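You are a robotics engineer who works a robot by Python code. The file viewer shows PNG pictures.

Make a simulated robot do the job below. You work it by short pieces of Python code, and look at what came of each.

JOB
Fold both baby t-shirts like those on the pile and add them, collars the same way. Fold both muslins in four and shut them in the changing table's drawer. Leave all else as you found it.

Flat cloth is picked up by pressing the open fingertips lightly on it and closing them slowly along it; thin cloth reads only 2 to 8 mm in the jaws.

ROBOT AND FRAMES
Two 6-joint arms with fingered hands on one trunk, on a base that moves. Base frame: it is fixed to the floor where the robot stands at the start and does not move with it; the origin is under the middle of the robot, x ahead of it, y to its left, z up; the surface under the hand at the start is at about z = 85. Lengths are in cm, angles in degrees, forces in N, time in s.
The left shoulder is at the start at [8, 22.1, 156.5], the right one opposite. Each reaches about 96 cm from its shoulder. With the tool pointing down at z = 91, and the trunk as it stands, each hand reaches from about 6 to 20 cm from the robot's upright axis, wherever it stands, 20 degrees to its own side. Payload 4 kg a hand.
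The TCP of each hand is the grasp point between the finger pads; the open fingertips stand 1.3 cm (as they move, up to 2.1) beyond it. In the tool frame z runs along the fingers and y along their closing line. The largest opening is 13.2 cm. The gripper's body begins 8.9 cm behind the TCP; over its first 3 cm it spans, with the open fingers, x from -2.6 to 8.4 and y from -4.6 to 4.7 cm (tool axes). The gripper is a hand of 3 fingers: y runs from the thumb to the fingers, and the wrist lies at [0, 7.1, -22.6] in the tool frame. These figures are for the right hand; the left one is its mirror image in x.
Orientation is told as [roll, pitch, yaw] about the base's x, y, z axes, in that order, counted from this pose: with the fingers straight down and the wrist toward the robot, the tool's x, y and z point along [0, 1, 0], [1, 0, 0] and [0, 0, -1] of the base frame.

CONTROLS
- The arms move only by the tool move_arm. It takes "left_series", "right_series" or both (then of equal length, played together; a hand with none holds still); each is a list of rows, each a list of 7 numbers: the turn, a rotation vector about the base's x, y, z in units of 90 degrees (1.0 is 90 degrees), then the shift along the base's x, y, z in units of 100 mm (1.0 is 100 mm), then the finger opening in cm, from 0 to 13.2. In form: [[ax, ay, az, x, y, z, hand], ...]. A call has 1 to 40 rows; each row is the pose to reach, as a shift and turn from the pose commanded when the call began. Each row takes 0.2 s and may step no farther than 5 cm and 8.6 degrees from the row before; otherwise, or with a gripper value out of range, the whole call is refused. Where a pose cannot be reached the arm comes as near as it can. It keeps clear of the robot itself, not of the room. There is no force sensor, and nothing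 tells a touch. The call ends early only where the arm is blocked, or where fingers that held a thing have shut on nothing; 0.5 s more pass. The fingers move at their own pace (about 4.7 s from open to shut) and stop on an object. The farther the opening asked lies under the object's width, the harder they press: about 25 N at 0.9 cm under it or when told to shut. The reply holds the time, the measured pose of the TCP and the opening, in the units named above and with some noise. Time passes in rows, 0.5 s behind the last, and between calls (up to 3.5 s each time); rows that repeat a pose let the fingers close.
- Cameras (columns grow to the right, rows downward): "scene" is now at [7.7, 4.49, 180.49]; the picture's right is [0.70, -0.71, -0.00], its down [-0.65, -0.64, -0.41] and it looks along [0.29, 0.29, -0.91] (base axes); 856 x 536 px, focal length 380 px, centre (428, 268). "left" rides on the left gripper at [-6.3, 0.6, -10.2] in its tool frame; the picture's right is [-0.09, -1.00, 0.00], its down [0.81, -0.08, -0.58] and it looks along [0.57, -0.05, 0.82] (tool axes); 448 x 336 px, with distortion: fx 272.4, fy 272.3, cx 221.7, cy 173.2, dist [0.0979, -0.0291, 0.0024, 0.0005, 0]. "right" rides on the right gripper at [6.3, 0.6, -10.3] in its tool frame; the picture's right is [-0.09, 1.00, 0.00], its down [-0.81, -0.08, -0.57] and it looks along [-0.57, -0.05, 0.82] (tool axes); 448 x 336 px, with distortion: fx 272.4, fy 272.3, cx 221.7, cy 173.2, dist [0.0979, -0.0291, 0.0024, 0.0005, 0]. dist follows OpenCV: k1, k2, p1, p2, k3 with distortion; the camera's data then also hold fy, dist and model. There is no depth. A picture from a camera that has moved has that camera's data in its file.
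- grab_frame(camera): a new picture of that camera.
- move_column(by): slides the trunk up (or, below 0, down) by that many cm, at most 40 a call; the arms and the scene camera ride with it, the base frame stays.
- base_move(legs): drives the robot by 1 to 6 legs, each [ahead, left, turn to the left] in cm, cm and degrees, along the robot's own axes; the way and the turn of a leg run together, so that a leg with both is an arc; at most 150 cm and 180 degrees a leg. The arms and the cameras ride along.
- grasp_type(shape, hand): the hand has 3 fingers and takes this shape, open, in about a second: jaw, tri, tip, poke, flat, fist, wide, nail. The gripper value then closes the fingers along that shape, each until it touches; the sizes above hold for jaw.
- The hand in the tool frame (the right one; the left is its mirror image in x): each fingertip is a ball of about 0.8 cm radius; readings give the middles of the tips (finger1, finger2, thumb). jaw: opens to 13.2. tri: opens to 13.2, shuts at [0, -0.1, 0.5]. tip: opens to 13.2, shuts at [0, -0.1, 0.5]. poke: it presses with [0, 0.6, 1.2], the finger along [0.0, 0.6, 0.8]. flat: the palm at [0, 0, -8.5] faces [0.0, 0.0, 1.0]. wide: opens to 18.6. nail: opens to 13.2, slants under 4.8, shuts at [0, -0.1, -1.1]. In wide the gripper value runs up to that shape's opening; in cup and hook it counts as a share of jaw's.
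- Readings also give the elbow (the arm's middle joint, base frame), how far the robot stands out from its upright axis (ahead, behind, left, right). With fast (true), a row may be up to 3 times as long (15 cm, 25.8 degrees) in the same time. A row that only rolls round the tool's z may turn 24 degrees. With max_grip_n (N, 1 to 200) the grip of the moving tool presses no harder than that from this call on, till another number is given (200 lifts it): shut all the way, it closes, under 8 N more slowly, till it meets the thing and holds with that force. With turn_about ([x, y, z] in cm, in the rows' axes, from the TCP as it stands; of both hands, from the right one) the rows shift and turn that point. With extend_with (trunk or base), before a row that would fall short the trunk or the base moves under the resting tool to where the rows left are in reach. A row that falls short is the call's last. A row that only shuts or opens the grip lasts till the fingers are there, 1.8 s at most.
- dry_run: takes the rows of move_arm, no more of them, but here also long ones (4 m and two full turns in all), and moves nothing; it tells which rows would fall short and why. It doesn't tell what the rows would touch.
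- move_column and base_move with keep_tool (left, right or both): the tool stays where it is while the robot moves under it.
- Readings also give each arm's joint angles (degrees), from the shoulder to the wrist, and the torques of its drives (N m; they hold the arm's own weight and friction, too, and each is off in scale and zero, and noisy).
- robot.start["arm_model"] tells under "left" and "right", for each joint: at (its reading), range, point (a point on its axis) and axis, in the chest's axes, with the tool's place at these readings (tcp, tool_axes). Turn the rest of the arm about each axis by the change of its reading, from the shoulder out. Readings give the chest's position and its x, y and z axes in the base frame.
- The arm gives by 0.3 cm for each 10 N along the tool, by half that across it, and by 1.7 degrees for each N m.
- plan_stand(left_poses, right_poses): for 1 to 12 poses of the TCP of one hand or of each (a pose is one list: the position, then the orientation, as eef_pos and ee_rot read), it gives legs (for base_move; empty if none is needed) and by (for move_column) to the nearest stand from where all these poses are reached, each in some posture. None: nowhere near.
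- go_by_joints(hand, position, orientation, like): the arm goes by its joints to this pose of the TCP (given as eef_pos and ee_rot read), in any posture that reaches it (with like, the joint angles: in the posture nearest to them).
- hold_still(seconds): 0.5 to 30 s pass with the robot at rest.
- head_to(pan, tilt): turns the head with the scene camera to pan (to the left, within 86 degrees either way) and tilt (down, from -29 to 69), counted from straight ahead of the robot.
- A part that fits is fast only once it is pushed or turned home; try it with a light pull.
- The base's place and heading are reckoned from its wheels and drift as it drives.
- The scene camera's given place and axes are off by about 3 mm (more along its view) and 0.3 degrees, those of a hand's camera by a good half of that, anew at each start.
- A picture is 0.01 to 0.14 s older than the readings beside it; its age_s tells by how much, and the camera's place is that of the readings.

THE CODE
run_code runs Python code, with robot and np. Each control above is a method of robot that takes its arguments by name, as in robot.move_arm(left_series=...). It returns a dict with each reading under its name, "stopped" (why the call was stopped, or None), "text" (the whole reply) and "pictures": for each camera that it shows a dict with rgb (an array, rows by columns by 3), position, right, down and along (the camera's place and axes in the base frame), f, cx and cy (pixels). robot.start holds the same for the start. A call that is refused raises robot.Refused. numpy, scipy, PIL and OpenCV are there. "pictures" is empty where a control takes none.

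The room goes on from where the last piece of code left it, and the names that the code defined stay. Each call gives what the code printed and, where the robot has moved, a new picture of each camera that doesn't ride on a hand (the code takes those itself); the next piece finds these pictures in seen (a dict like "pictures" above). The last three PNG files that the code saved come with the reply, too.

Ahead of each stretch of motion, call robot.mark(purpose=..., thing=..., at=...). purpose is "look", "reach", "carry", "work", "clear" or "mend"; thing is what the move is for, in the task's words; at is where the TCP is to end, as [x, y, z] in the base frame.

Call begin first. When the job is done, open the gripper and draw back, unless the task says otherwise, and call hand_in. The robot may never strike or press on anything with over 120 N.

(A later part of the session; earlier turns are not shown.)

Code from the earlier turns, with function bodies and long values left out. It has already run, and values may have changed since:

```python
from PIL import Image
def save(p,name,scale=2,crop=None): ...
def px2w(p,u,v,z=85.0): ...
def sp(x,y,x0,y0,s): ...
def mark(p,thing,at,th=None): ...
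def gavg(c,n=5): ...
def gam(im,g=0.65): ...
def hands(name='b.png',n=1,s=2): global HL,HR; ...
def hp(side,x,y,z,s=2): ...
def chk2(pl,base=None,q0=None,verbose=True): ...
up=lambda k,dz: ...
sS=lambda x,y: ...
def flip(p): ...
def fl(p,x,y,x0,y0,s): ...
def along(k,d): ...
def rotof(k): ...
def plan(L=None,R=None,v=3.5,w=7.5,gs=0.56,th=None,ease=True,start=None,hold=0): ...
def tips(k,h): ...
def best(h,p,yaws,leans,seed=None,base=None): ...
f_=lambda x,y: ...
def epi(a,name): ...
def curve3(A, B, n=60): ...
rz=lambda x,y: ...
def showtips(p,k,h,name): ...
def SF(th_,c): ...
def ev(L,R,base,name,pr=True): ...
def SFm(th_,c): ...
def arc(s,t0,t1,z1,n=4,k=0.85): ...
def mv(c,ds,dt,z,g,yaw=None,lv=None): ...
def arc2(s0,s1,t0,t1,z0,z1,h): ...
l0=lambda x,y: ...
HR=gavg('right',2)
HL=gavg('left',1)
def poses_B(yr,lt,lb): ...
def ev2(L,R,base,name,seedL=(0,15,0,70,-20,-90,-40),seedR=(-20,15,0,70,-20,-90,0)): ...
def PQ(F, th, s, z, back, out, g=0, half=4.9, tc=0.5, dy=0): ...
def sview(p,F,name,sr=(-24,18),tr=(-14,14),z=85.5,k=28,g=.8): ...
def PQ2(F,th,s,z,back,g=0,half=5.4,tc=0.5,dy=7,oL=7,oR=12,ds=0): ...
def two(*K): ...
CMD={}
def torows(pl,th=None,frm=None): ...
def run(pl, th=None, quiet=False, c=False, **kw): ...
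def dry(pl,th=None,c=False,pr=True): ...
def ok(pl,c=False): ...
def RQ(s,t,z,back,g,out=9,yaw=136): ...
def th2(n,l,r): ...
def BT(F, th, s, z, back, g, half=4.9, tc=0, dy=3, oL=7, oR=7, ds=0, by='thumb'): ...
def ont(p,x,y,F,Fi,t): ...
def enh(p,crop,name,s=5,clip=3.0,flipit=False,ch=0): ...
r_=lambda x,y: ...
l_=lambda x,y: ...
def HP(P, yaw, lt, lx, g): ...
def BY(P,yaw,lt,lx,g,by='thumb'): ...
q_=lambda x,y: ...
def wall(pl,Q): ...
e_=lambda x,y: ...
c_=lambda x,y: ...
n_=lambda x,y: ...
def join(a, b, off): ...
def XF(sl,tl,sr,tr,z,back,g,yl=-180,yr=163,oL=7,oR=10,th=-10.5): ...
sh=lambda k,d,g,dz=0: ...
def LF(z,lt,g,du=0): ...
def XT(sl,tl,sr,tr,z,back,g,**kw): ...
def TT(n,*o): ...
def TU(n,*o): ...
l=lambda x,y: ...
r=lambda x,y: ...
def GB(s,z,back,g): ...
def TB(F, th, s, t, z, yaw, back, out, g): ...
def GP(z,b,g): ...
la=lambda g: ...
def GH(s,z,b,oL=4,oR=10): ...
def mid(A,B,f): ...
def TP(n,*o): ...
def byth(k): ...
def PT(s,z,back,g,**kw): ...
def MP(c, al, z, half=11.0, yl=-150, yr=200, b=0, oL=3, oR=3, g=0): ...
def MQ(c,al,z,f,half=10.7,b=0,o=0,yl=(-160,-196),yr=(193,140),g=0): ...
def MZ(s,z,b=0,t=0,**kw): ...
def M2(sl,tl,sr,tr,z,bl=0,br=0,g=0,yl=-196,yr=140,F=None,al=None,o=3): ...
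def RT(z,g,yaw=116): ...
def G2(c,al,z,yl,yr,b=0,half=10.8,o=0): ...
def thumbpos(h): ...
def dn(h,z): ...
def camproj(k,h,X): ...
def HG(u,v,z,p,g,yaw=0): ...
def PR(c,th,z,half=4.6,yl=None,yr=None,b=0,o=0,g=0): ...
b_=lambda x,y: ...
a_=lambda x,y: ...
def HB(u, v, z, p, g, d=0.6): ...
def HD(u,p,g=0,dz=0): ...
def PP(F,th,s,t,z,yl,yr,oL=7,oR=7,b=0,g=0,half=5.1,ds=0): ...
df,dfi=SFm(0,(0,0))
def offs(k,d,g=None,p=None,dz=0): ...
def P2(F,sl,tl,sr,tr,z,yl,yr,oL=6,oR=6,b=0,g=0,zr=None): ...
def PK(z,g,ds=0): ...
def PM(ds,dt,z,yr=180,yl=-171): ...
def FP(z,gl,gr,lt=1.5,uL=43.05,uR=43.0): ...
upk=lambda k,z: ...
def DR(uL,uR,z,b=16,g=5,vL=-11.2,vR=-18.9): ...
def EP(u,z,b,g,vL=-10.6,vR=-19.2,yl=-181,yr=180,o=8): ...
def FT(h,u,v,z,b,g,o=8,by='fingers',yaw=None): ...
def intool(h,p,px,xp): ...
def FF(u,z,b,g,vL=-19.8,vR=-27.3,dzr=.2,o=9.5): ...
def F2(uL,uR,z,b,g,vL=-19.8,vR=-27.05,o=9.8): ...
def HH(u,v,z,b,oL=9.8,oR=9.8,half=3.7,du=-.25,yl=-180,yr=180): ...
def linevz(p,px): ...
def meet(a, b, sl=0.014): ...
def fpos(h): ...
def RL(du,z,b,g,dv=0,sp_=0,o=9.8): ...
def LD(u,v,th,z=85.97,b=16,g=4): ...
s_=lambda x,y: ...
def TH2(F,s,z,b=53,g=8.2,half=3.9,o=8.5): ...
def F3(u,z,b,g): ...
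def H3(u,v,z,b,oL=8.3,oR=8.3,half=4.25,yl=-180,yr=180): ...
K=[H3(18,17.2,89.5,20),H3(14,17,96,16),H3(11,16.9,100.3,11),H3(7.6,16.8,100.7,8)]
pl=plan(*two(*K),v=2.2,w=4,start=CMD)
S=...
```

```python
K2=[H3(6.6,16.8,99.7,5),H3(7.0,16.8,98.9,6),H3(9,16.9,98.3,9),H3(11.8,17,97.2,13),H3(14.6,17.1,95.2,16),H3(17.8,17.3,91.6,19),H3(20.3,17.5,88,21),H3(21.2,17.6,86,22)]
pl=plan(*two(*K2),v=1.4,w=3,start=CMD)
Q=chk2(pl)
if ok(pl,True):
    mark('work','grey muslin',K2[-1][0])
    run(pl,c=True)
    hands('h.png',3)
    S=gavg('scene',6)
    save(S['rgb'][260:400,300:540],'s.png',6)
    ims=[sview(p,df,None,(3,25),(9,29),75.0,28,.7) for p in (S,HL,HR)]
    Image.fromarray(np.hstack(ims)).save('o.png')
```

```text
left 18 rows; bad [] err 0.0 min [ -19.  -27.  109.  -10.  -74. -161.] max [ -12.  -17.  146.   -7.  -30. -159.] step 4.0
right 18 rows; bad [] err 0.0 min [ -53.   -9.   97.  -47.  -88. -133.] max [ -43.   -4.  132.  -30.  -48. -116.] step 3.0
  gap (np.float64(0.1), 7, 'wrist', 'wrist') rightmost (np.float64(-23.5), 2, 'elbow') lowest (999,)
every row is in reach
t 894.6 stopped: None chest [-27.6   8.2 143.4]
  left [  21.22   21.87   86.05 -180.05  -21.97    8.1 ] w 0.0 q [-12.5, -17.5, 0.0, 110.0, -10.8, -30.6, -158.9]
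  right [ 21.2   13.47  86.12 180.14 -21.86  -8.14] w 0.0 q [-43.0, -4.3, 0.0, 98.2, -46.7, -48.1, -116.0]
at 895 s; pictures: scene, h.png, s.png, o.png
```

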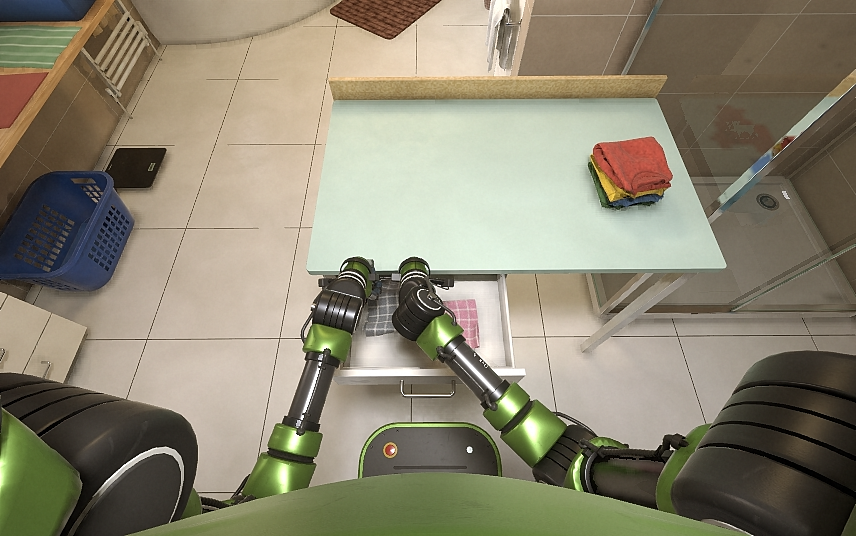

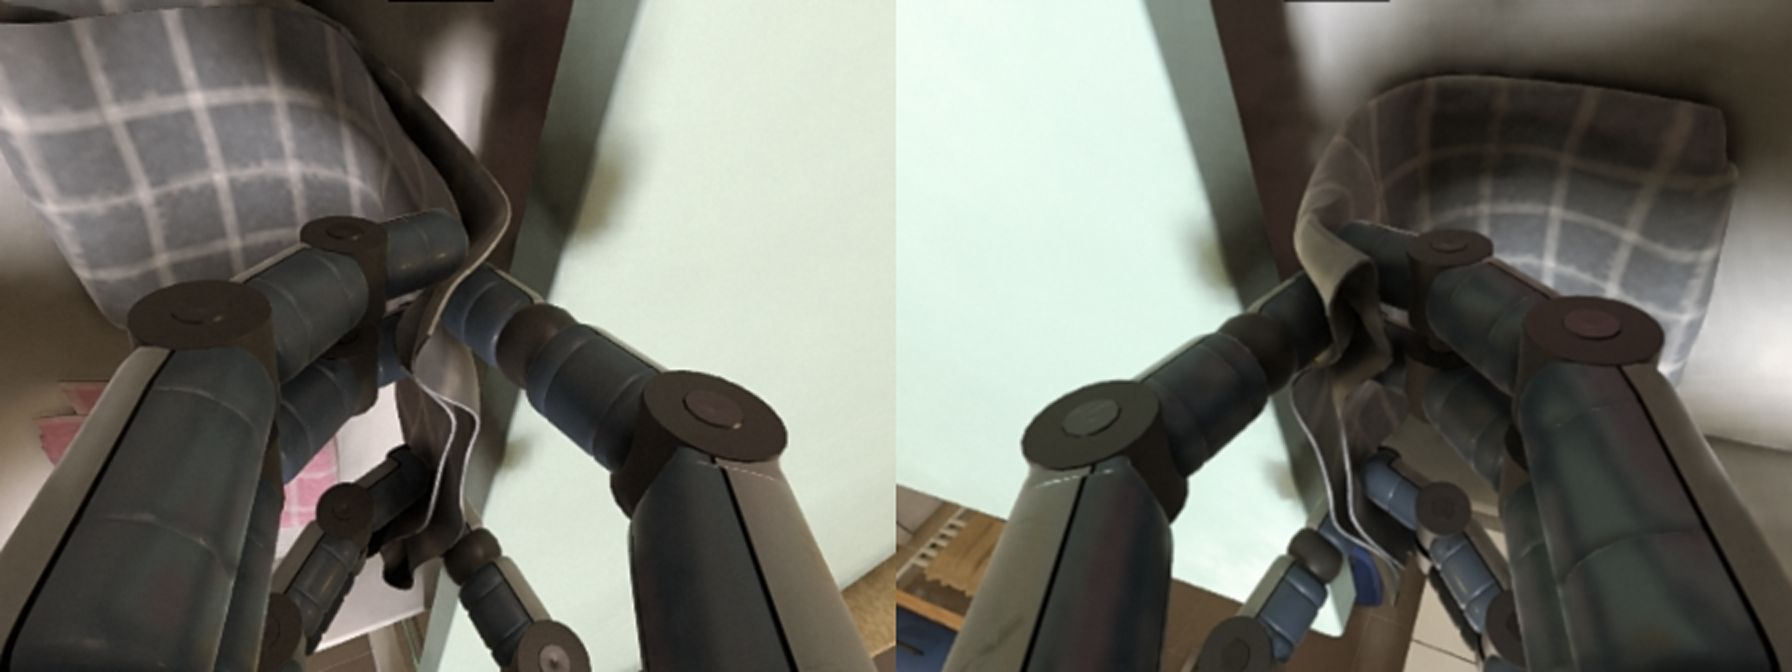

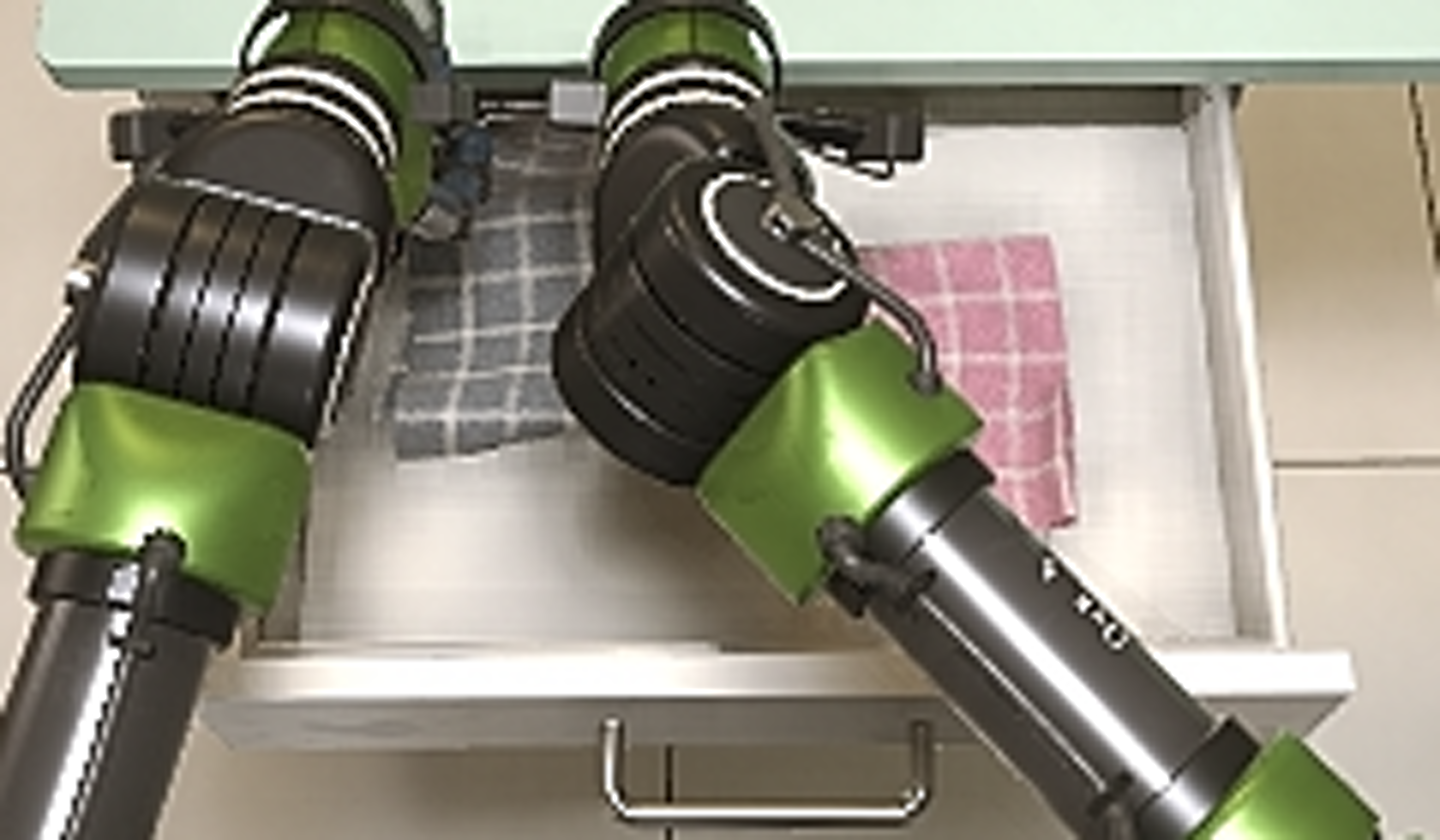

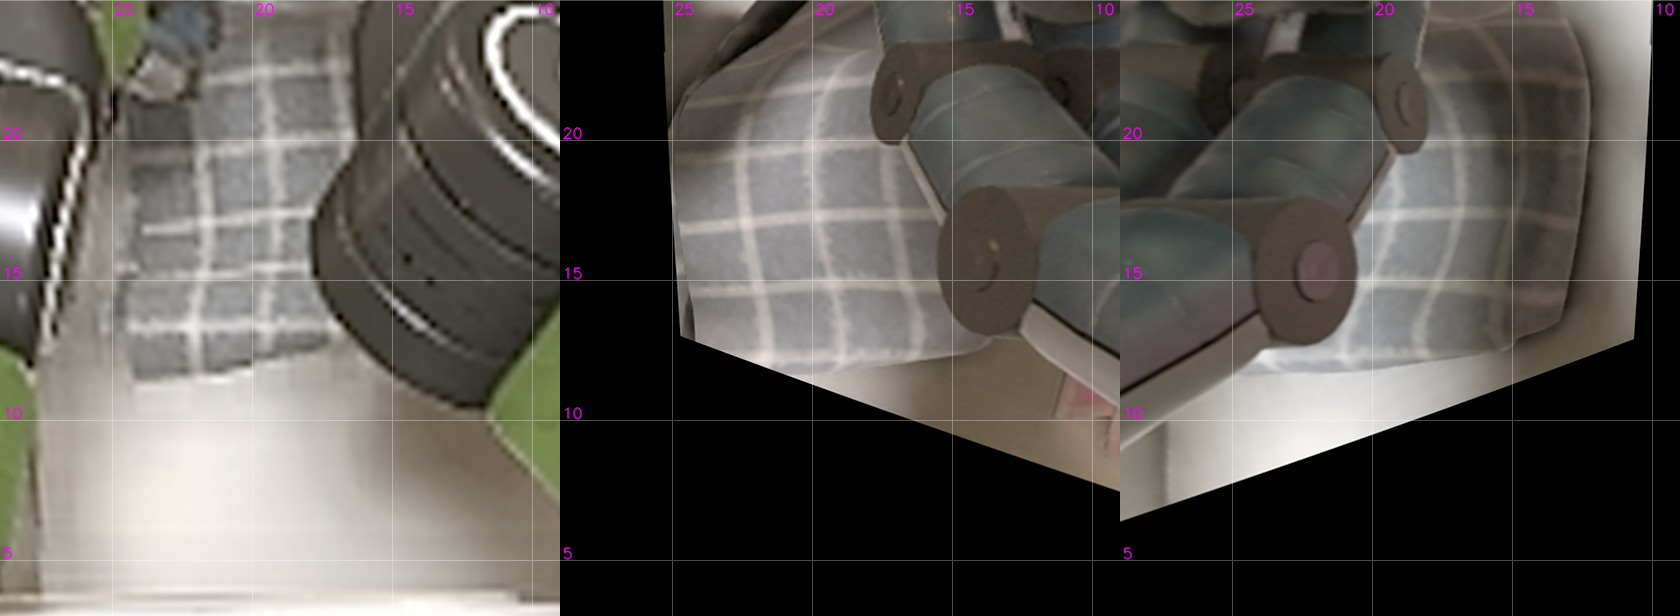

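```python
K=[H3(19,17.3,90.5,19),H3(15,17,96.5,14),H3(11,16.9,99.8,8),H3(6.5,16.8,99.8,2),H3(4.0,16.8,98.9,-3)]
pl=plan(*two(*K),v=2.0,w=3.5,start=CMD)
Q=chk2(pl)
if ok(pl,True):
    mark('mend','grey muslin',K[-1][0])
    run(pl,c=True)
    hands('h.png',3)
    S=gavg('scene',6)
    save(S['rgb'][260:400,300:540],'s.png',6)
```

```text
left 14 rows; bad [] err 0.0 min [ -18.  -25.  112.   -9.  -82. -162.] max [ -12.  -18.  145.   -4.  -33. -160.] step 5.0
right 14 rows; bad [] err 0.0 min [ -52.   -8.  100.  -45.  -94. -135.] max [ -43.   -4.  131.  -24.  -49. -118.] step 5.0
  gap (np.float64(0.1), 7, 'wrist', 'wrist') rightmost (np.float64(-22.8), 13, 'elbow') lowest (999,)
every row is in reach
t 897.8 stopped: None chest [-27.6   8.2 143.4]
  left [   4.     21.06   99.   -179.87    2.99    8.6 ] w 0.0 q [-18.7, -25.3, 0.0, 145.3, -4.5, -82.4, -159.6]
  right [  3.93  12.68  98.98 179.97   3.11  -8.49] w 0.0 q [-52.3, -8.0, 0.0, 131.9, -24.3, -93.7, -132.2]
at 900 s; pictures: scene, h.png, s.png
```

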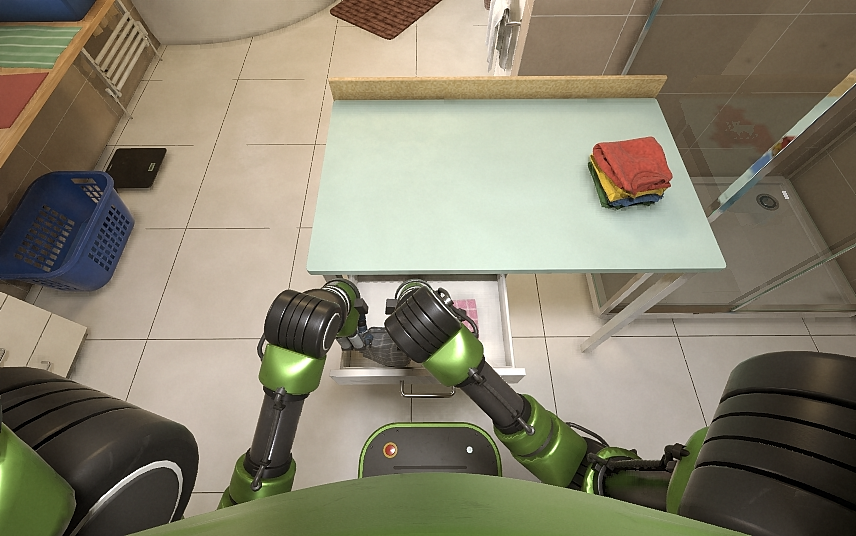

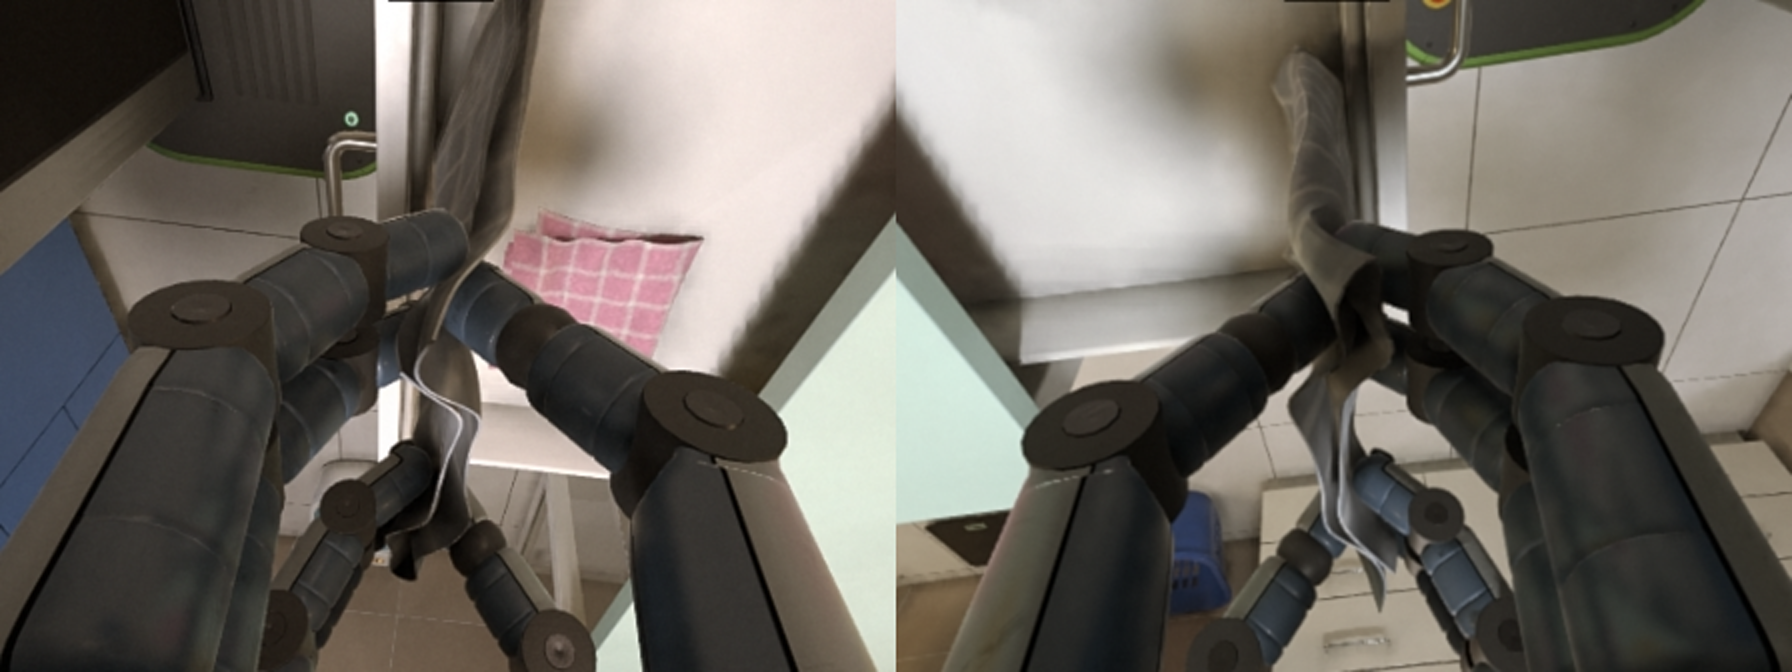

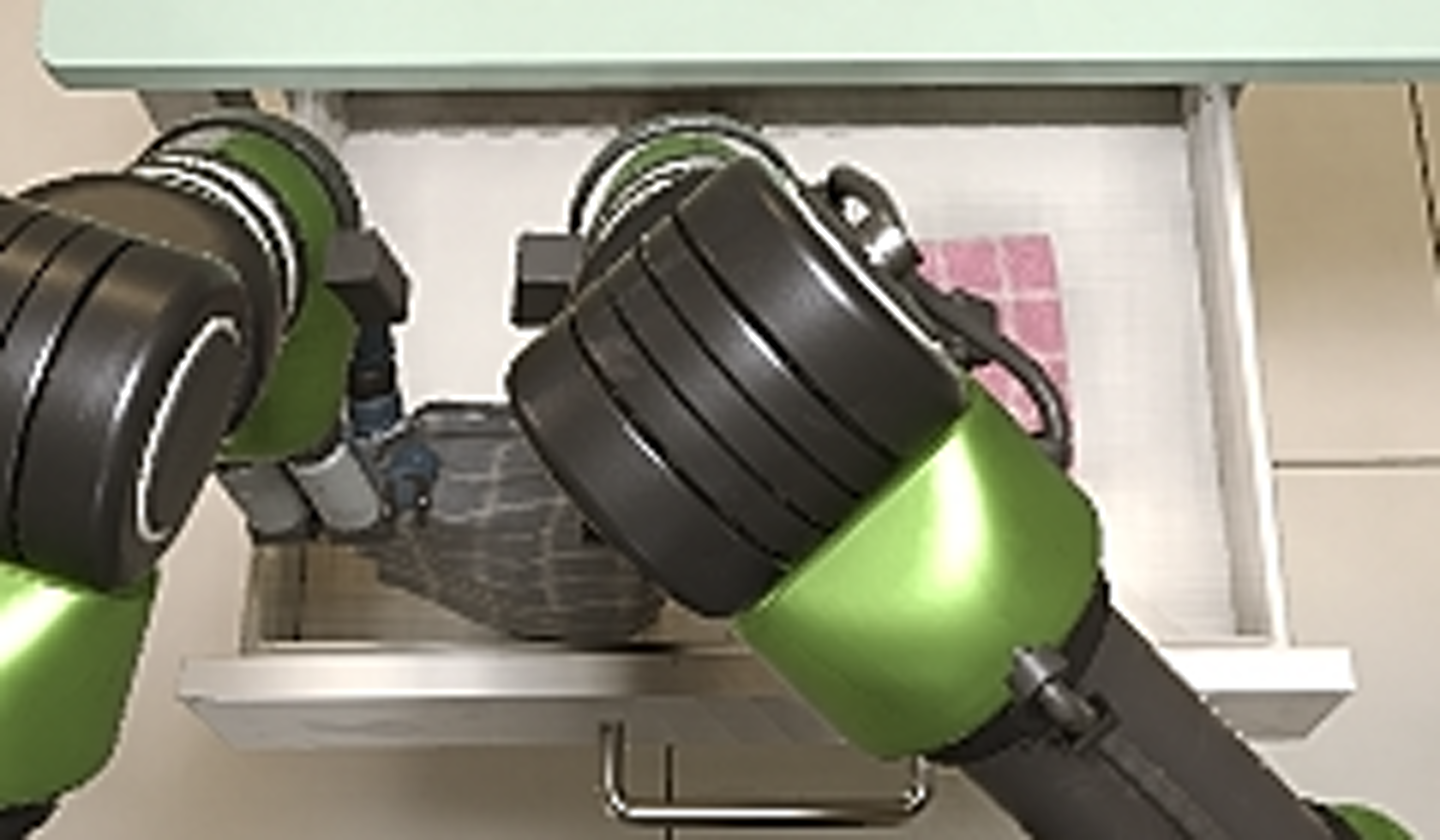

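```python
TU('R corner',(S,*sp(665,600,300,260,6)),r(1297,48))
for z in (74.5,75.5,76.5):
    print(z,'R corner',hp('r',1297,48,z),hp('r',1273,90,z),'scene',[px2w(S,*sp(x,y,300,260,6),z).round(1) for x,y in((378,578),(500,635),(600,645),(665,600))])
save(gam(HR['rgb'][0:140,130:270],.7),'r.png',6)
```

```text
R corner [ 4.6 12.6 79. ] [array([-0.3, -0.3]), array([ 0.5, -0.8])]
74.5 R corner [ 4.8 13.9 74.5] [ 6.4 15.8 74.5] scene [array([ 6.5, 24.6, 74.5]), array([ 4.2, 19.4, 74.5]), array([ 3.8, 15.4, 74.5]), array([ 5.7, 12.8, 74.5])]
75.5 R corner [ 4.7 13.6 75.5] [ 6.4 15.5 75.5] scene [array([ 6.2, 24.4, 75.5]), array([ 3.9, 19.3, 75.5]), array([ 3.6, 15.3, 75.5]), array([ 5.4, 12.7, 75.5])]
76.5 R corner [ 4.7 13.3 76.5] [ 6.3 15.2 76.5] scene [array([ 6. , 24.3, 76.5]), array([ 3.7, 19.2, 76.5]), array([ 3.3, 15.2, 76.5]), array([ 5.2, 12.7, 76.5])]
at 900 s; pictures: r.png
```

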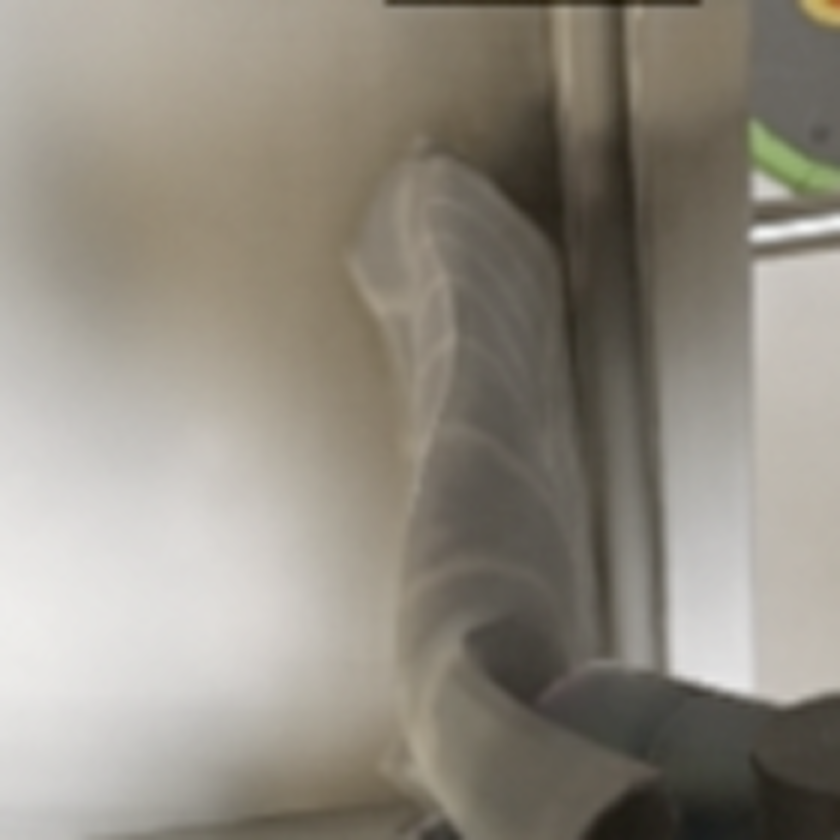

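```python
K2=[H3(4.6,16.8,97.9,-2),H3(6.5,16.8,97.1,1),H3(10,16.9,96.4,7),H3(13.5,17,95.6,13)]
pl=plan(*two(*K2),v=1.2,w=2.5,start=CMD)
Q=chk2(pl)
if ok(pl,True):
    mark('work','grey muslin',K2[-1][0])
    run(pl,c=True)
    hands('h.png',3)
    S=gavg('scene',6)
    save(S['rgb'][260:400,300:540],'s.png',6)
```

```text
left 11 rows; bad [] err 0.0 min [ -18.  -25.  133.   -7.  -81. -161.] max [ -15.  -23.  144.   -4.  -58. -160.] step 3.0
right 11 rows; bad [] err 0.0 min [ -52.   -8.  121.  -34.  -92. -132.] max [ -47.   -7.  131.  -24.  -71. -130.] step 3.0
  gap (np.float64(0.2), 10, 'wrist', 'wrist') rightmost (np.float64(-23.2), 1, 'elbow') lowest (999,)
every row is in reach
t 906.3 stopped: None chest [-27.6   8.2 143.4]
  left [  13.51   21.27   95.63 -180.19  -12.92    8.59] w 0.0 q [-15.7, -23.0, 0.0, 133.6, -7.4, -57.5, -160.9]
  right [ 13.46  12.87  95.69 179.94 -12.85  -8.25] w 0.0 q [-47.8, -7.7, 0.0, 121.4, -33.9, -71.7, -130.2]
at 906 s; pictures: scene, h.png, s.png
```

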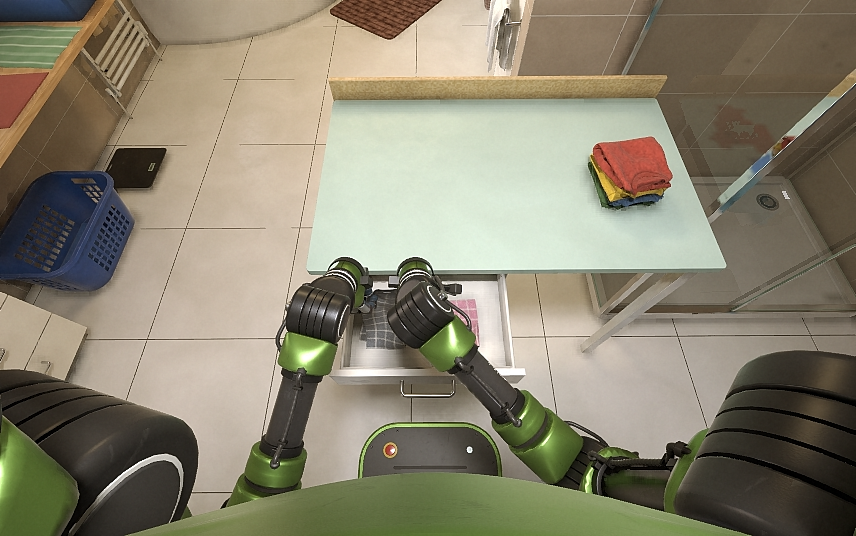

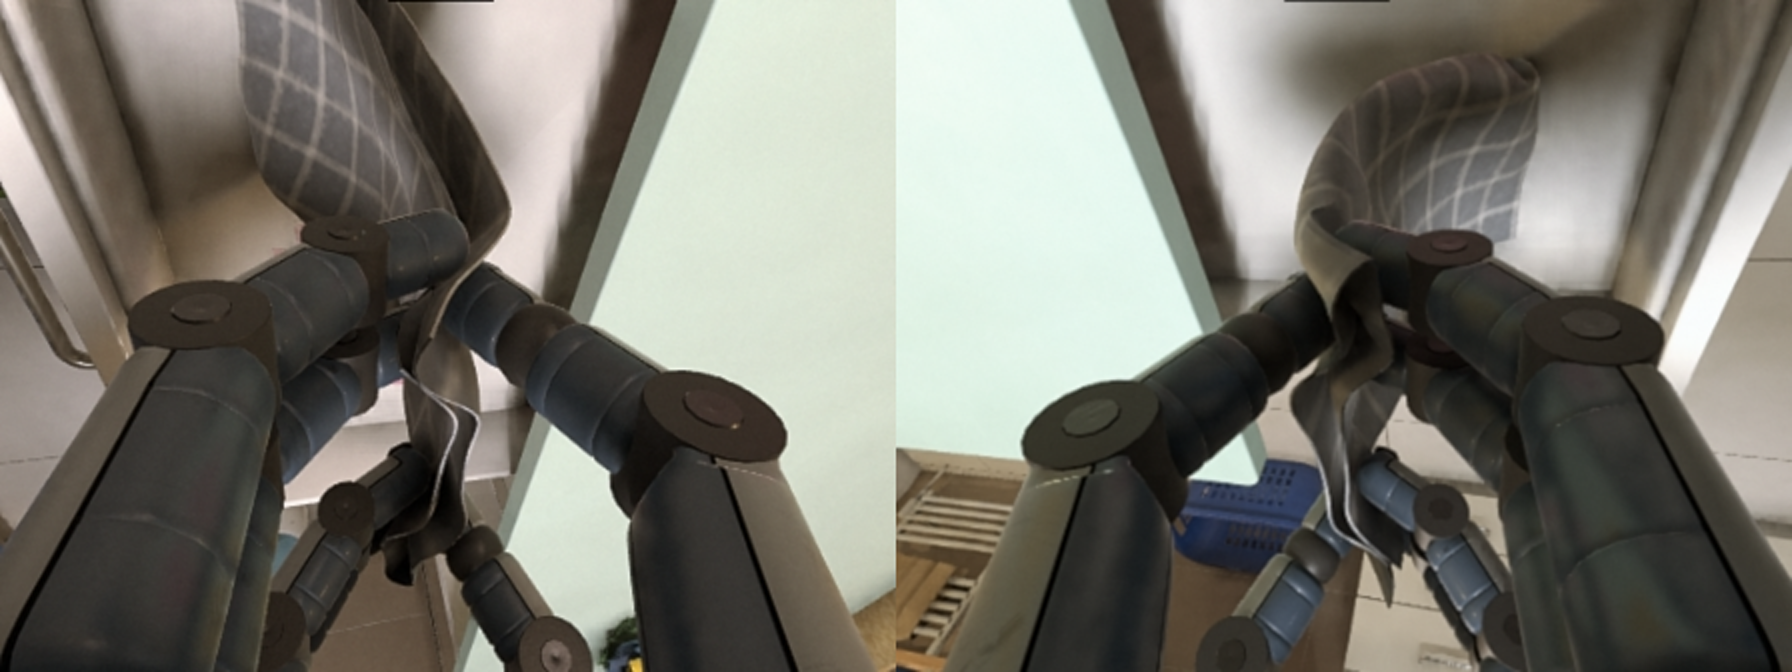

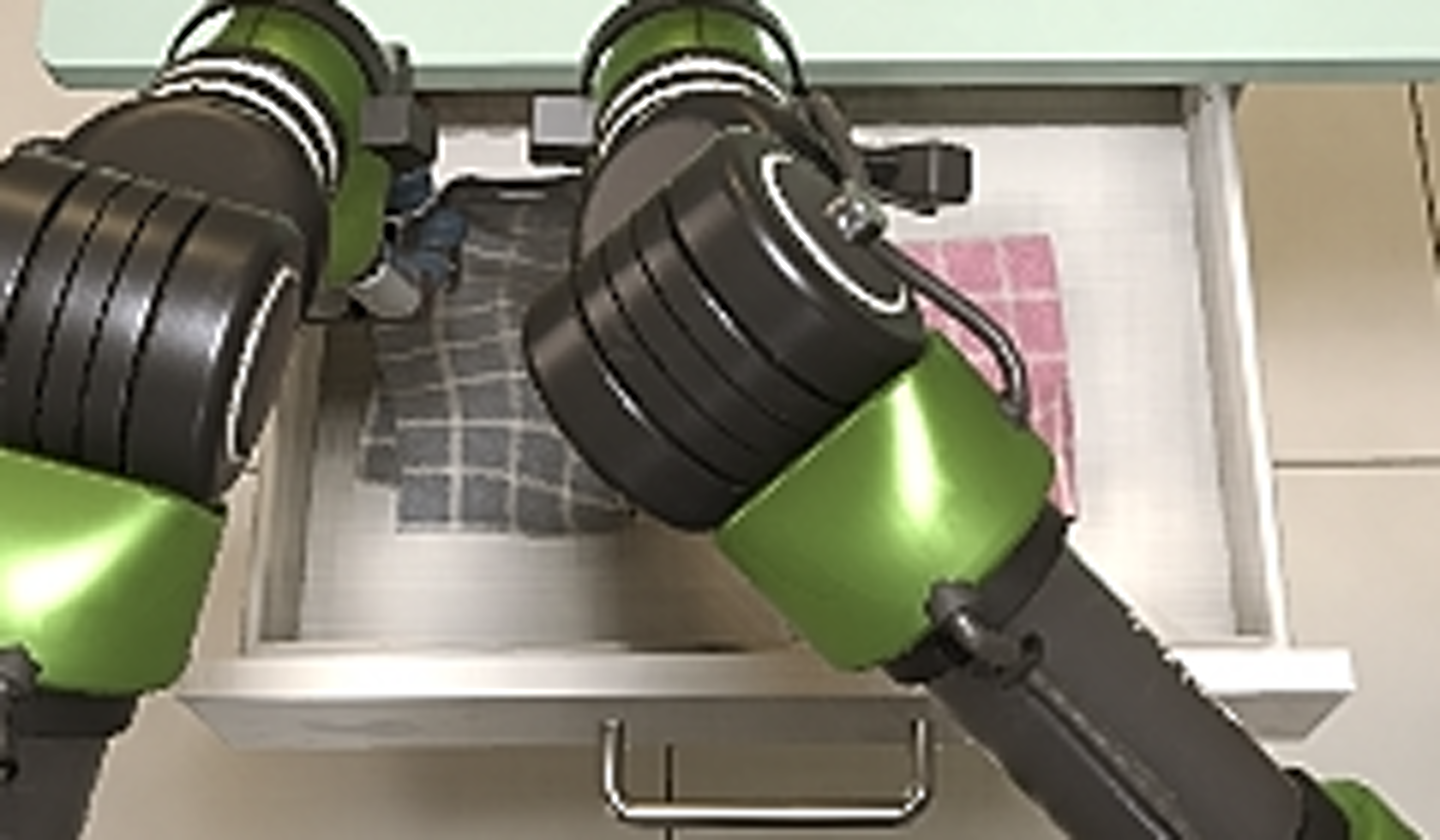

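```python
save(gam(HR['rgb'][0:140,190:350],.7),'r.png',7)
ims=[sview(p,df,None,(3,25),(9,29),75.0,28,.7) for p in (S,HL,HR)]
Image.fromarray(np.hstack(ims)).save('o.png')
```

```text
at 906 s; pictures: r.png, o.png
```

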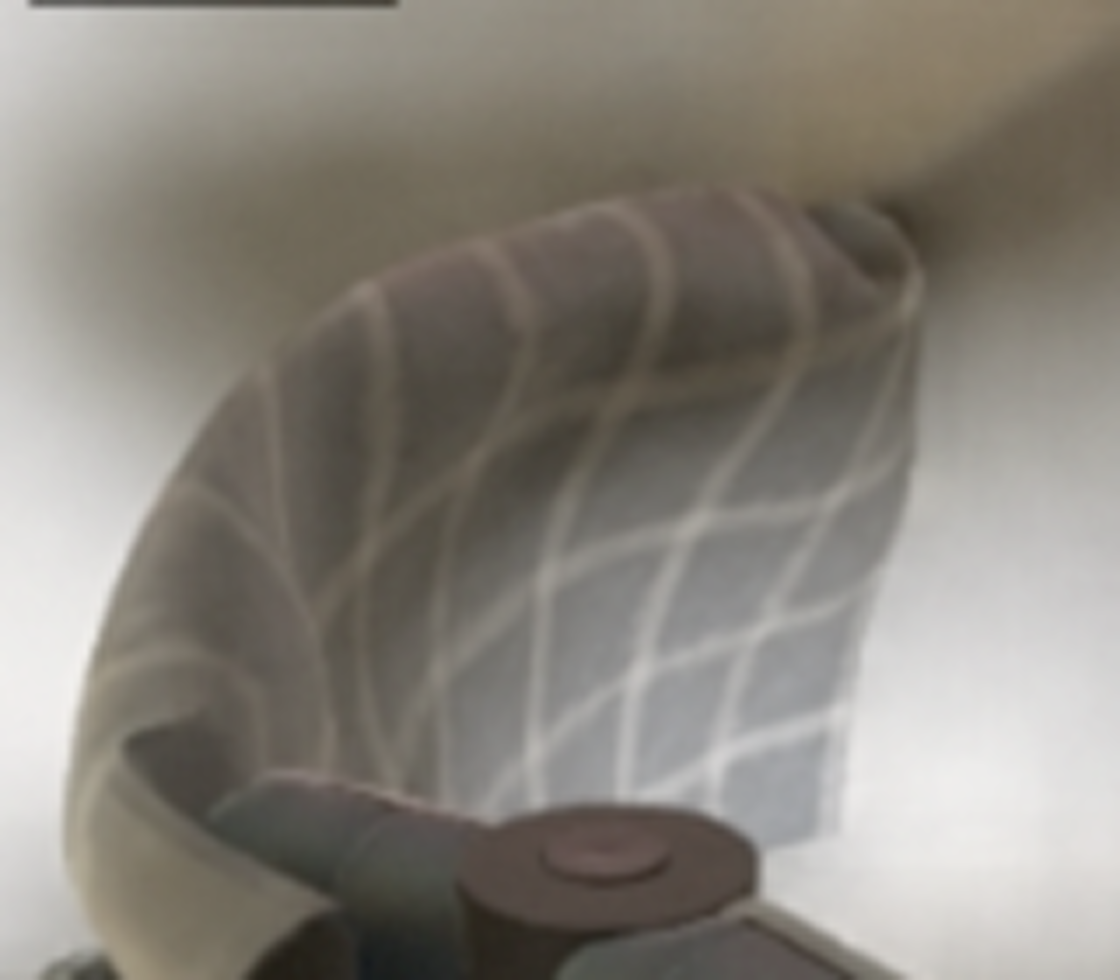

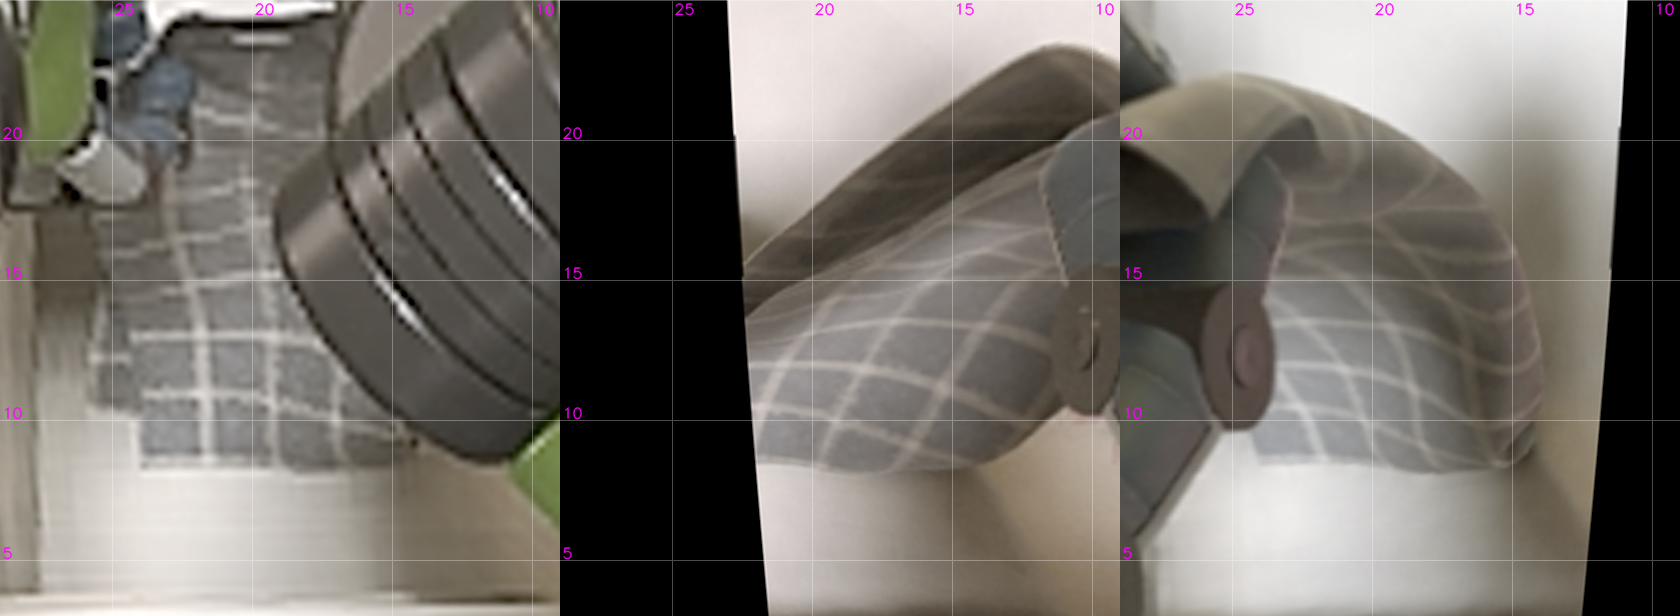

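```python
def H4(u,v,z,b,dzr=0,dur=0,half=4.25):
    L,R=H3(u,v,z,b,half=half); R=list(R); R[2]+=dzr; R[0]+=dur; return L,R
K2=[H4(14.3,16.9,96.0,14,.8),H4(15.2,16.8,96.4,15,1.5)]
pl=plan(*two(*K2),v=.8,w=2.5,start=CMD,ease=False)
Q=chk2(pl)
if ok(pl,True):
    mark('mend','grey muslin',K2[-1][0])
    run(pl,c=True)
    hands('h.png',3)
    S=gavg('scene',6)
    save(gam(HR['rgb'][0:140,190:350],.7),'r.png',7)
    ims=[sview(p,df,None,(3,25),(9,29),75.0,28,.7) for p in (S,HL,HR)]
    Image.fromarray(np.hstack(ims)).save('o.png')
```

```text
left 4 rows; bad [] err 0.0 min [ -15.  -22.  132.   -8.  -57. -161.] max [ -15.  -21.  133.   -7.  -57. -161.] step 1.0
right 4 rows; bad [] err 0.0 min [ -47.   -7.  121.  -34.  -72. -133.] max [ -46.   -6.  122.  -34.  -71. -131.] step 1.0
  gap (np.float64(-0.0), 3, 'wrist', 'wrist') rightmost (np.float64(-22.6), 0, 'elbow') lowest (999,)
every row is in reach
t 907.6 stopped: None chest [-27.6   8.2 143.4]
  left [  15.28   21.05   96.49 -180.17  -15.13    8.64] w 0.0 q [-15.7, -21.1, 0.0, 133.0, -7.9, -56.6, -160.9]
  right [ 15.23  12.68  97.92 179.89 -14.67  -8.29] w 0.0 q [-46.2, -5.8, 0.0, 122.7, -33.7, -72.4, -133.0]
at 908 s; pictures: scene, h.png, r.png, o.png
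```

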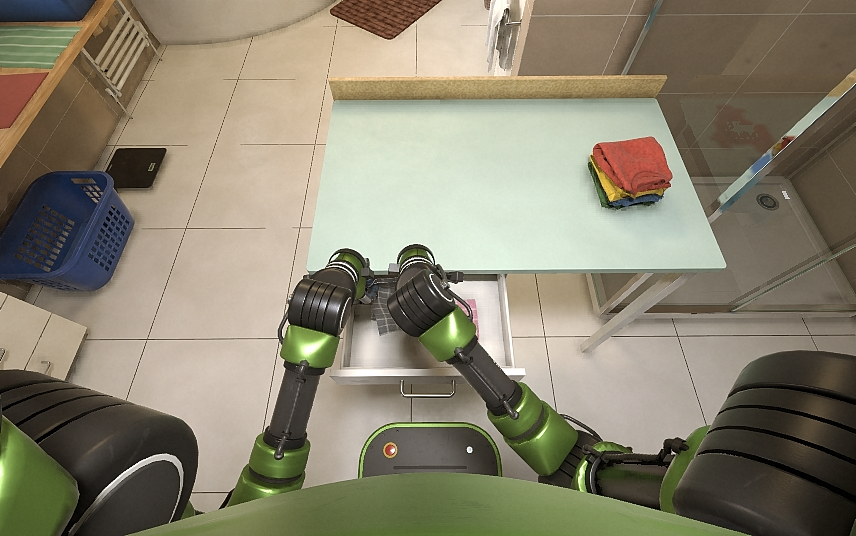

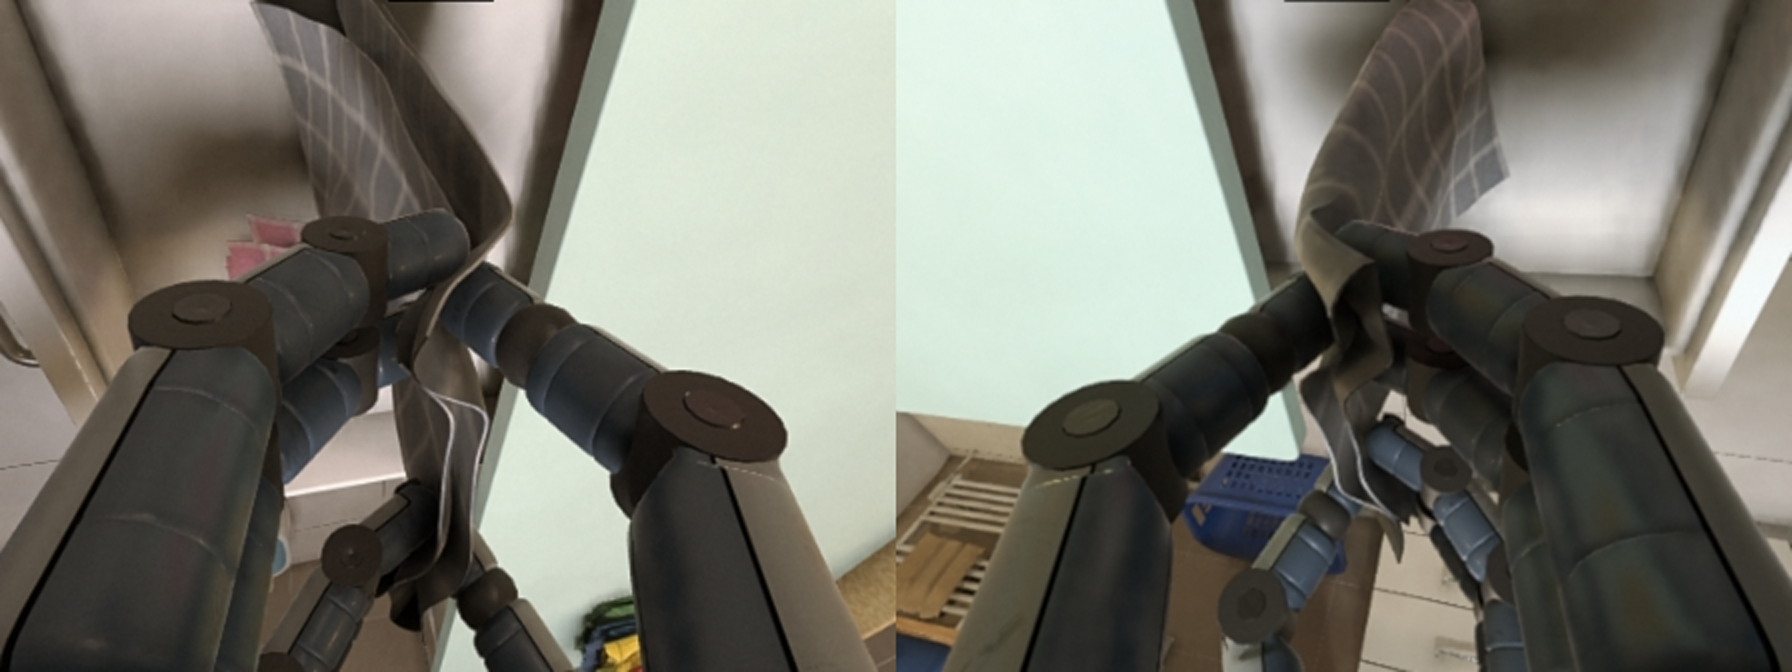

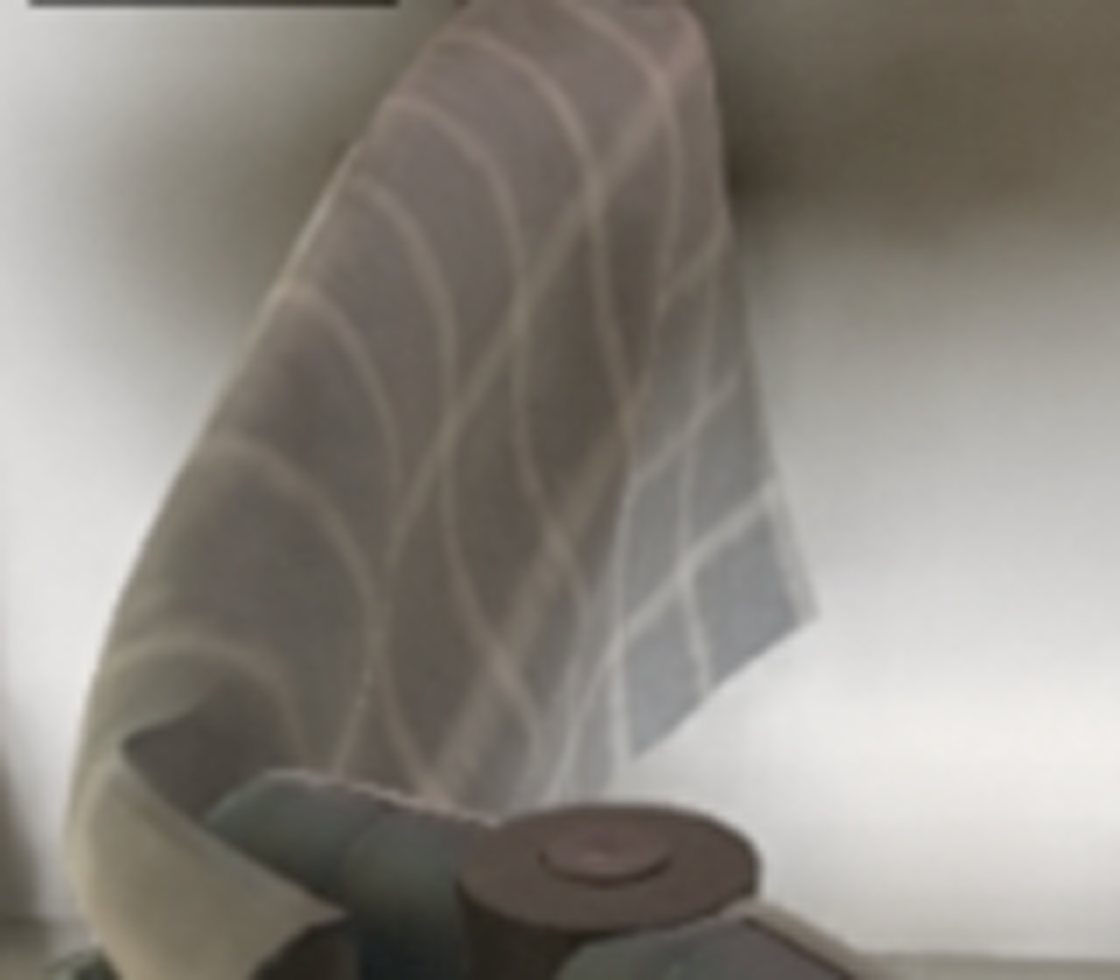

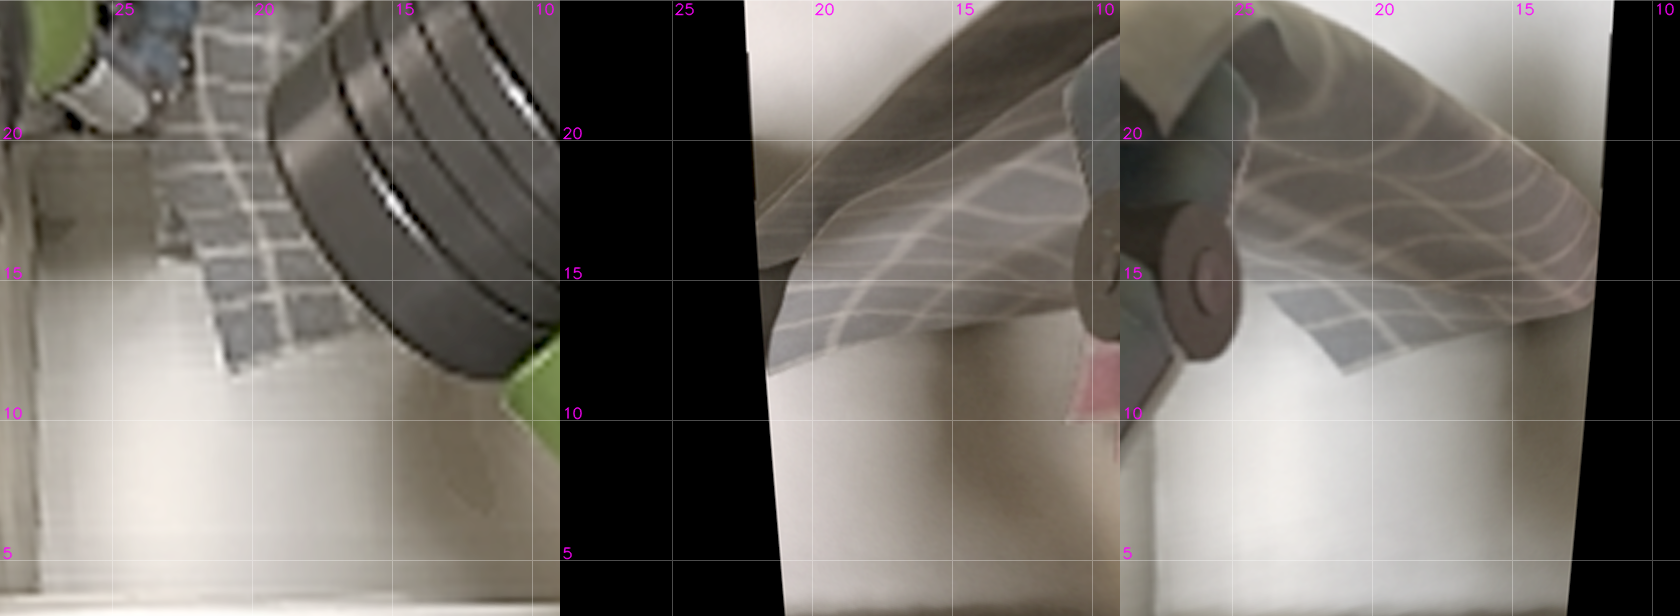

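```python
K2=[H4(16.4,17.4,98.0,13,1.1),H4(18.0,18.1,98.6,12,.8),H4(17.4,18.3,97.5,11,.8),H4(15,18.3,96.1,10,.8),H4(12,18.3,93.7,9,.7),H4(8.5,18.3,89.5,7,.6),H4(6.2,18.3,85.6,6,.5)]
pl=plan(*two(*K2),v=1.4,w=3,start=CMD)
Q=chk2(pl)
if ok(pl,True):
    mark('work','grey muslin',K2[-1][0])
    run(pl,c=True)
    hands('h.png',3)
    S=gavg('scene',6)
    save(S['rgb'][260:400,300:540],'s.png',6)
    ims=[sview(p,df,None,(3,25),(9,29),75.0,28,.7) for p in (S,HL,HR)]
    Image.fromarray(np.hstack(ims)).save('o.png')
```

```text
left 18 rows; bad [] err 0.0 min [ -15.  -32.  124.   -7.  -66. -167.] max [ -10.  -14.  133.   -2.  -46. -160.] step 4.0
right 18 rows; bad [] err 0.0 min [ -56.  -13.  112.  -36.  -75. -137.] max [ -43.    1.  122.  -29.  -68. -116.] step 2.0
  gap (np.float64(-0.1), 1, 'wrist', 'wrist') rightmost (np.float64(-25.4), 17, 'elbow') lowest (999,)
every row is in reach
t 912.2 stopped: None chest [-27.6   8.2 143.4]
  left [   6.17   22.58   85.71 -179.77   -6.36    8.54] w 0.0 q [-15.8, -32.9, 0.0, 124.7, -7.1, -45.3, -158.6]
  right [  6.16  14.18  86.24 179.92  -5.93  -8.06] w 0.0 q [-56.3, -12.8, 0.0, 112.1, -35.8, -68.9, -116.2]
at 914 s; pictures: scene, h.png, s.png, o.png
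```

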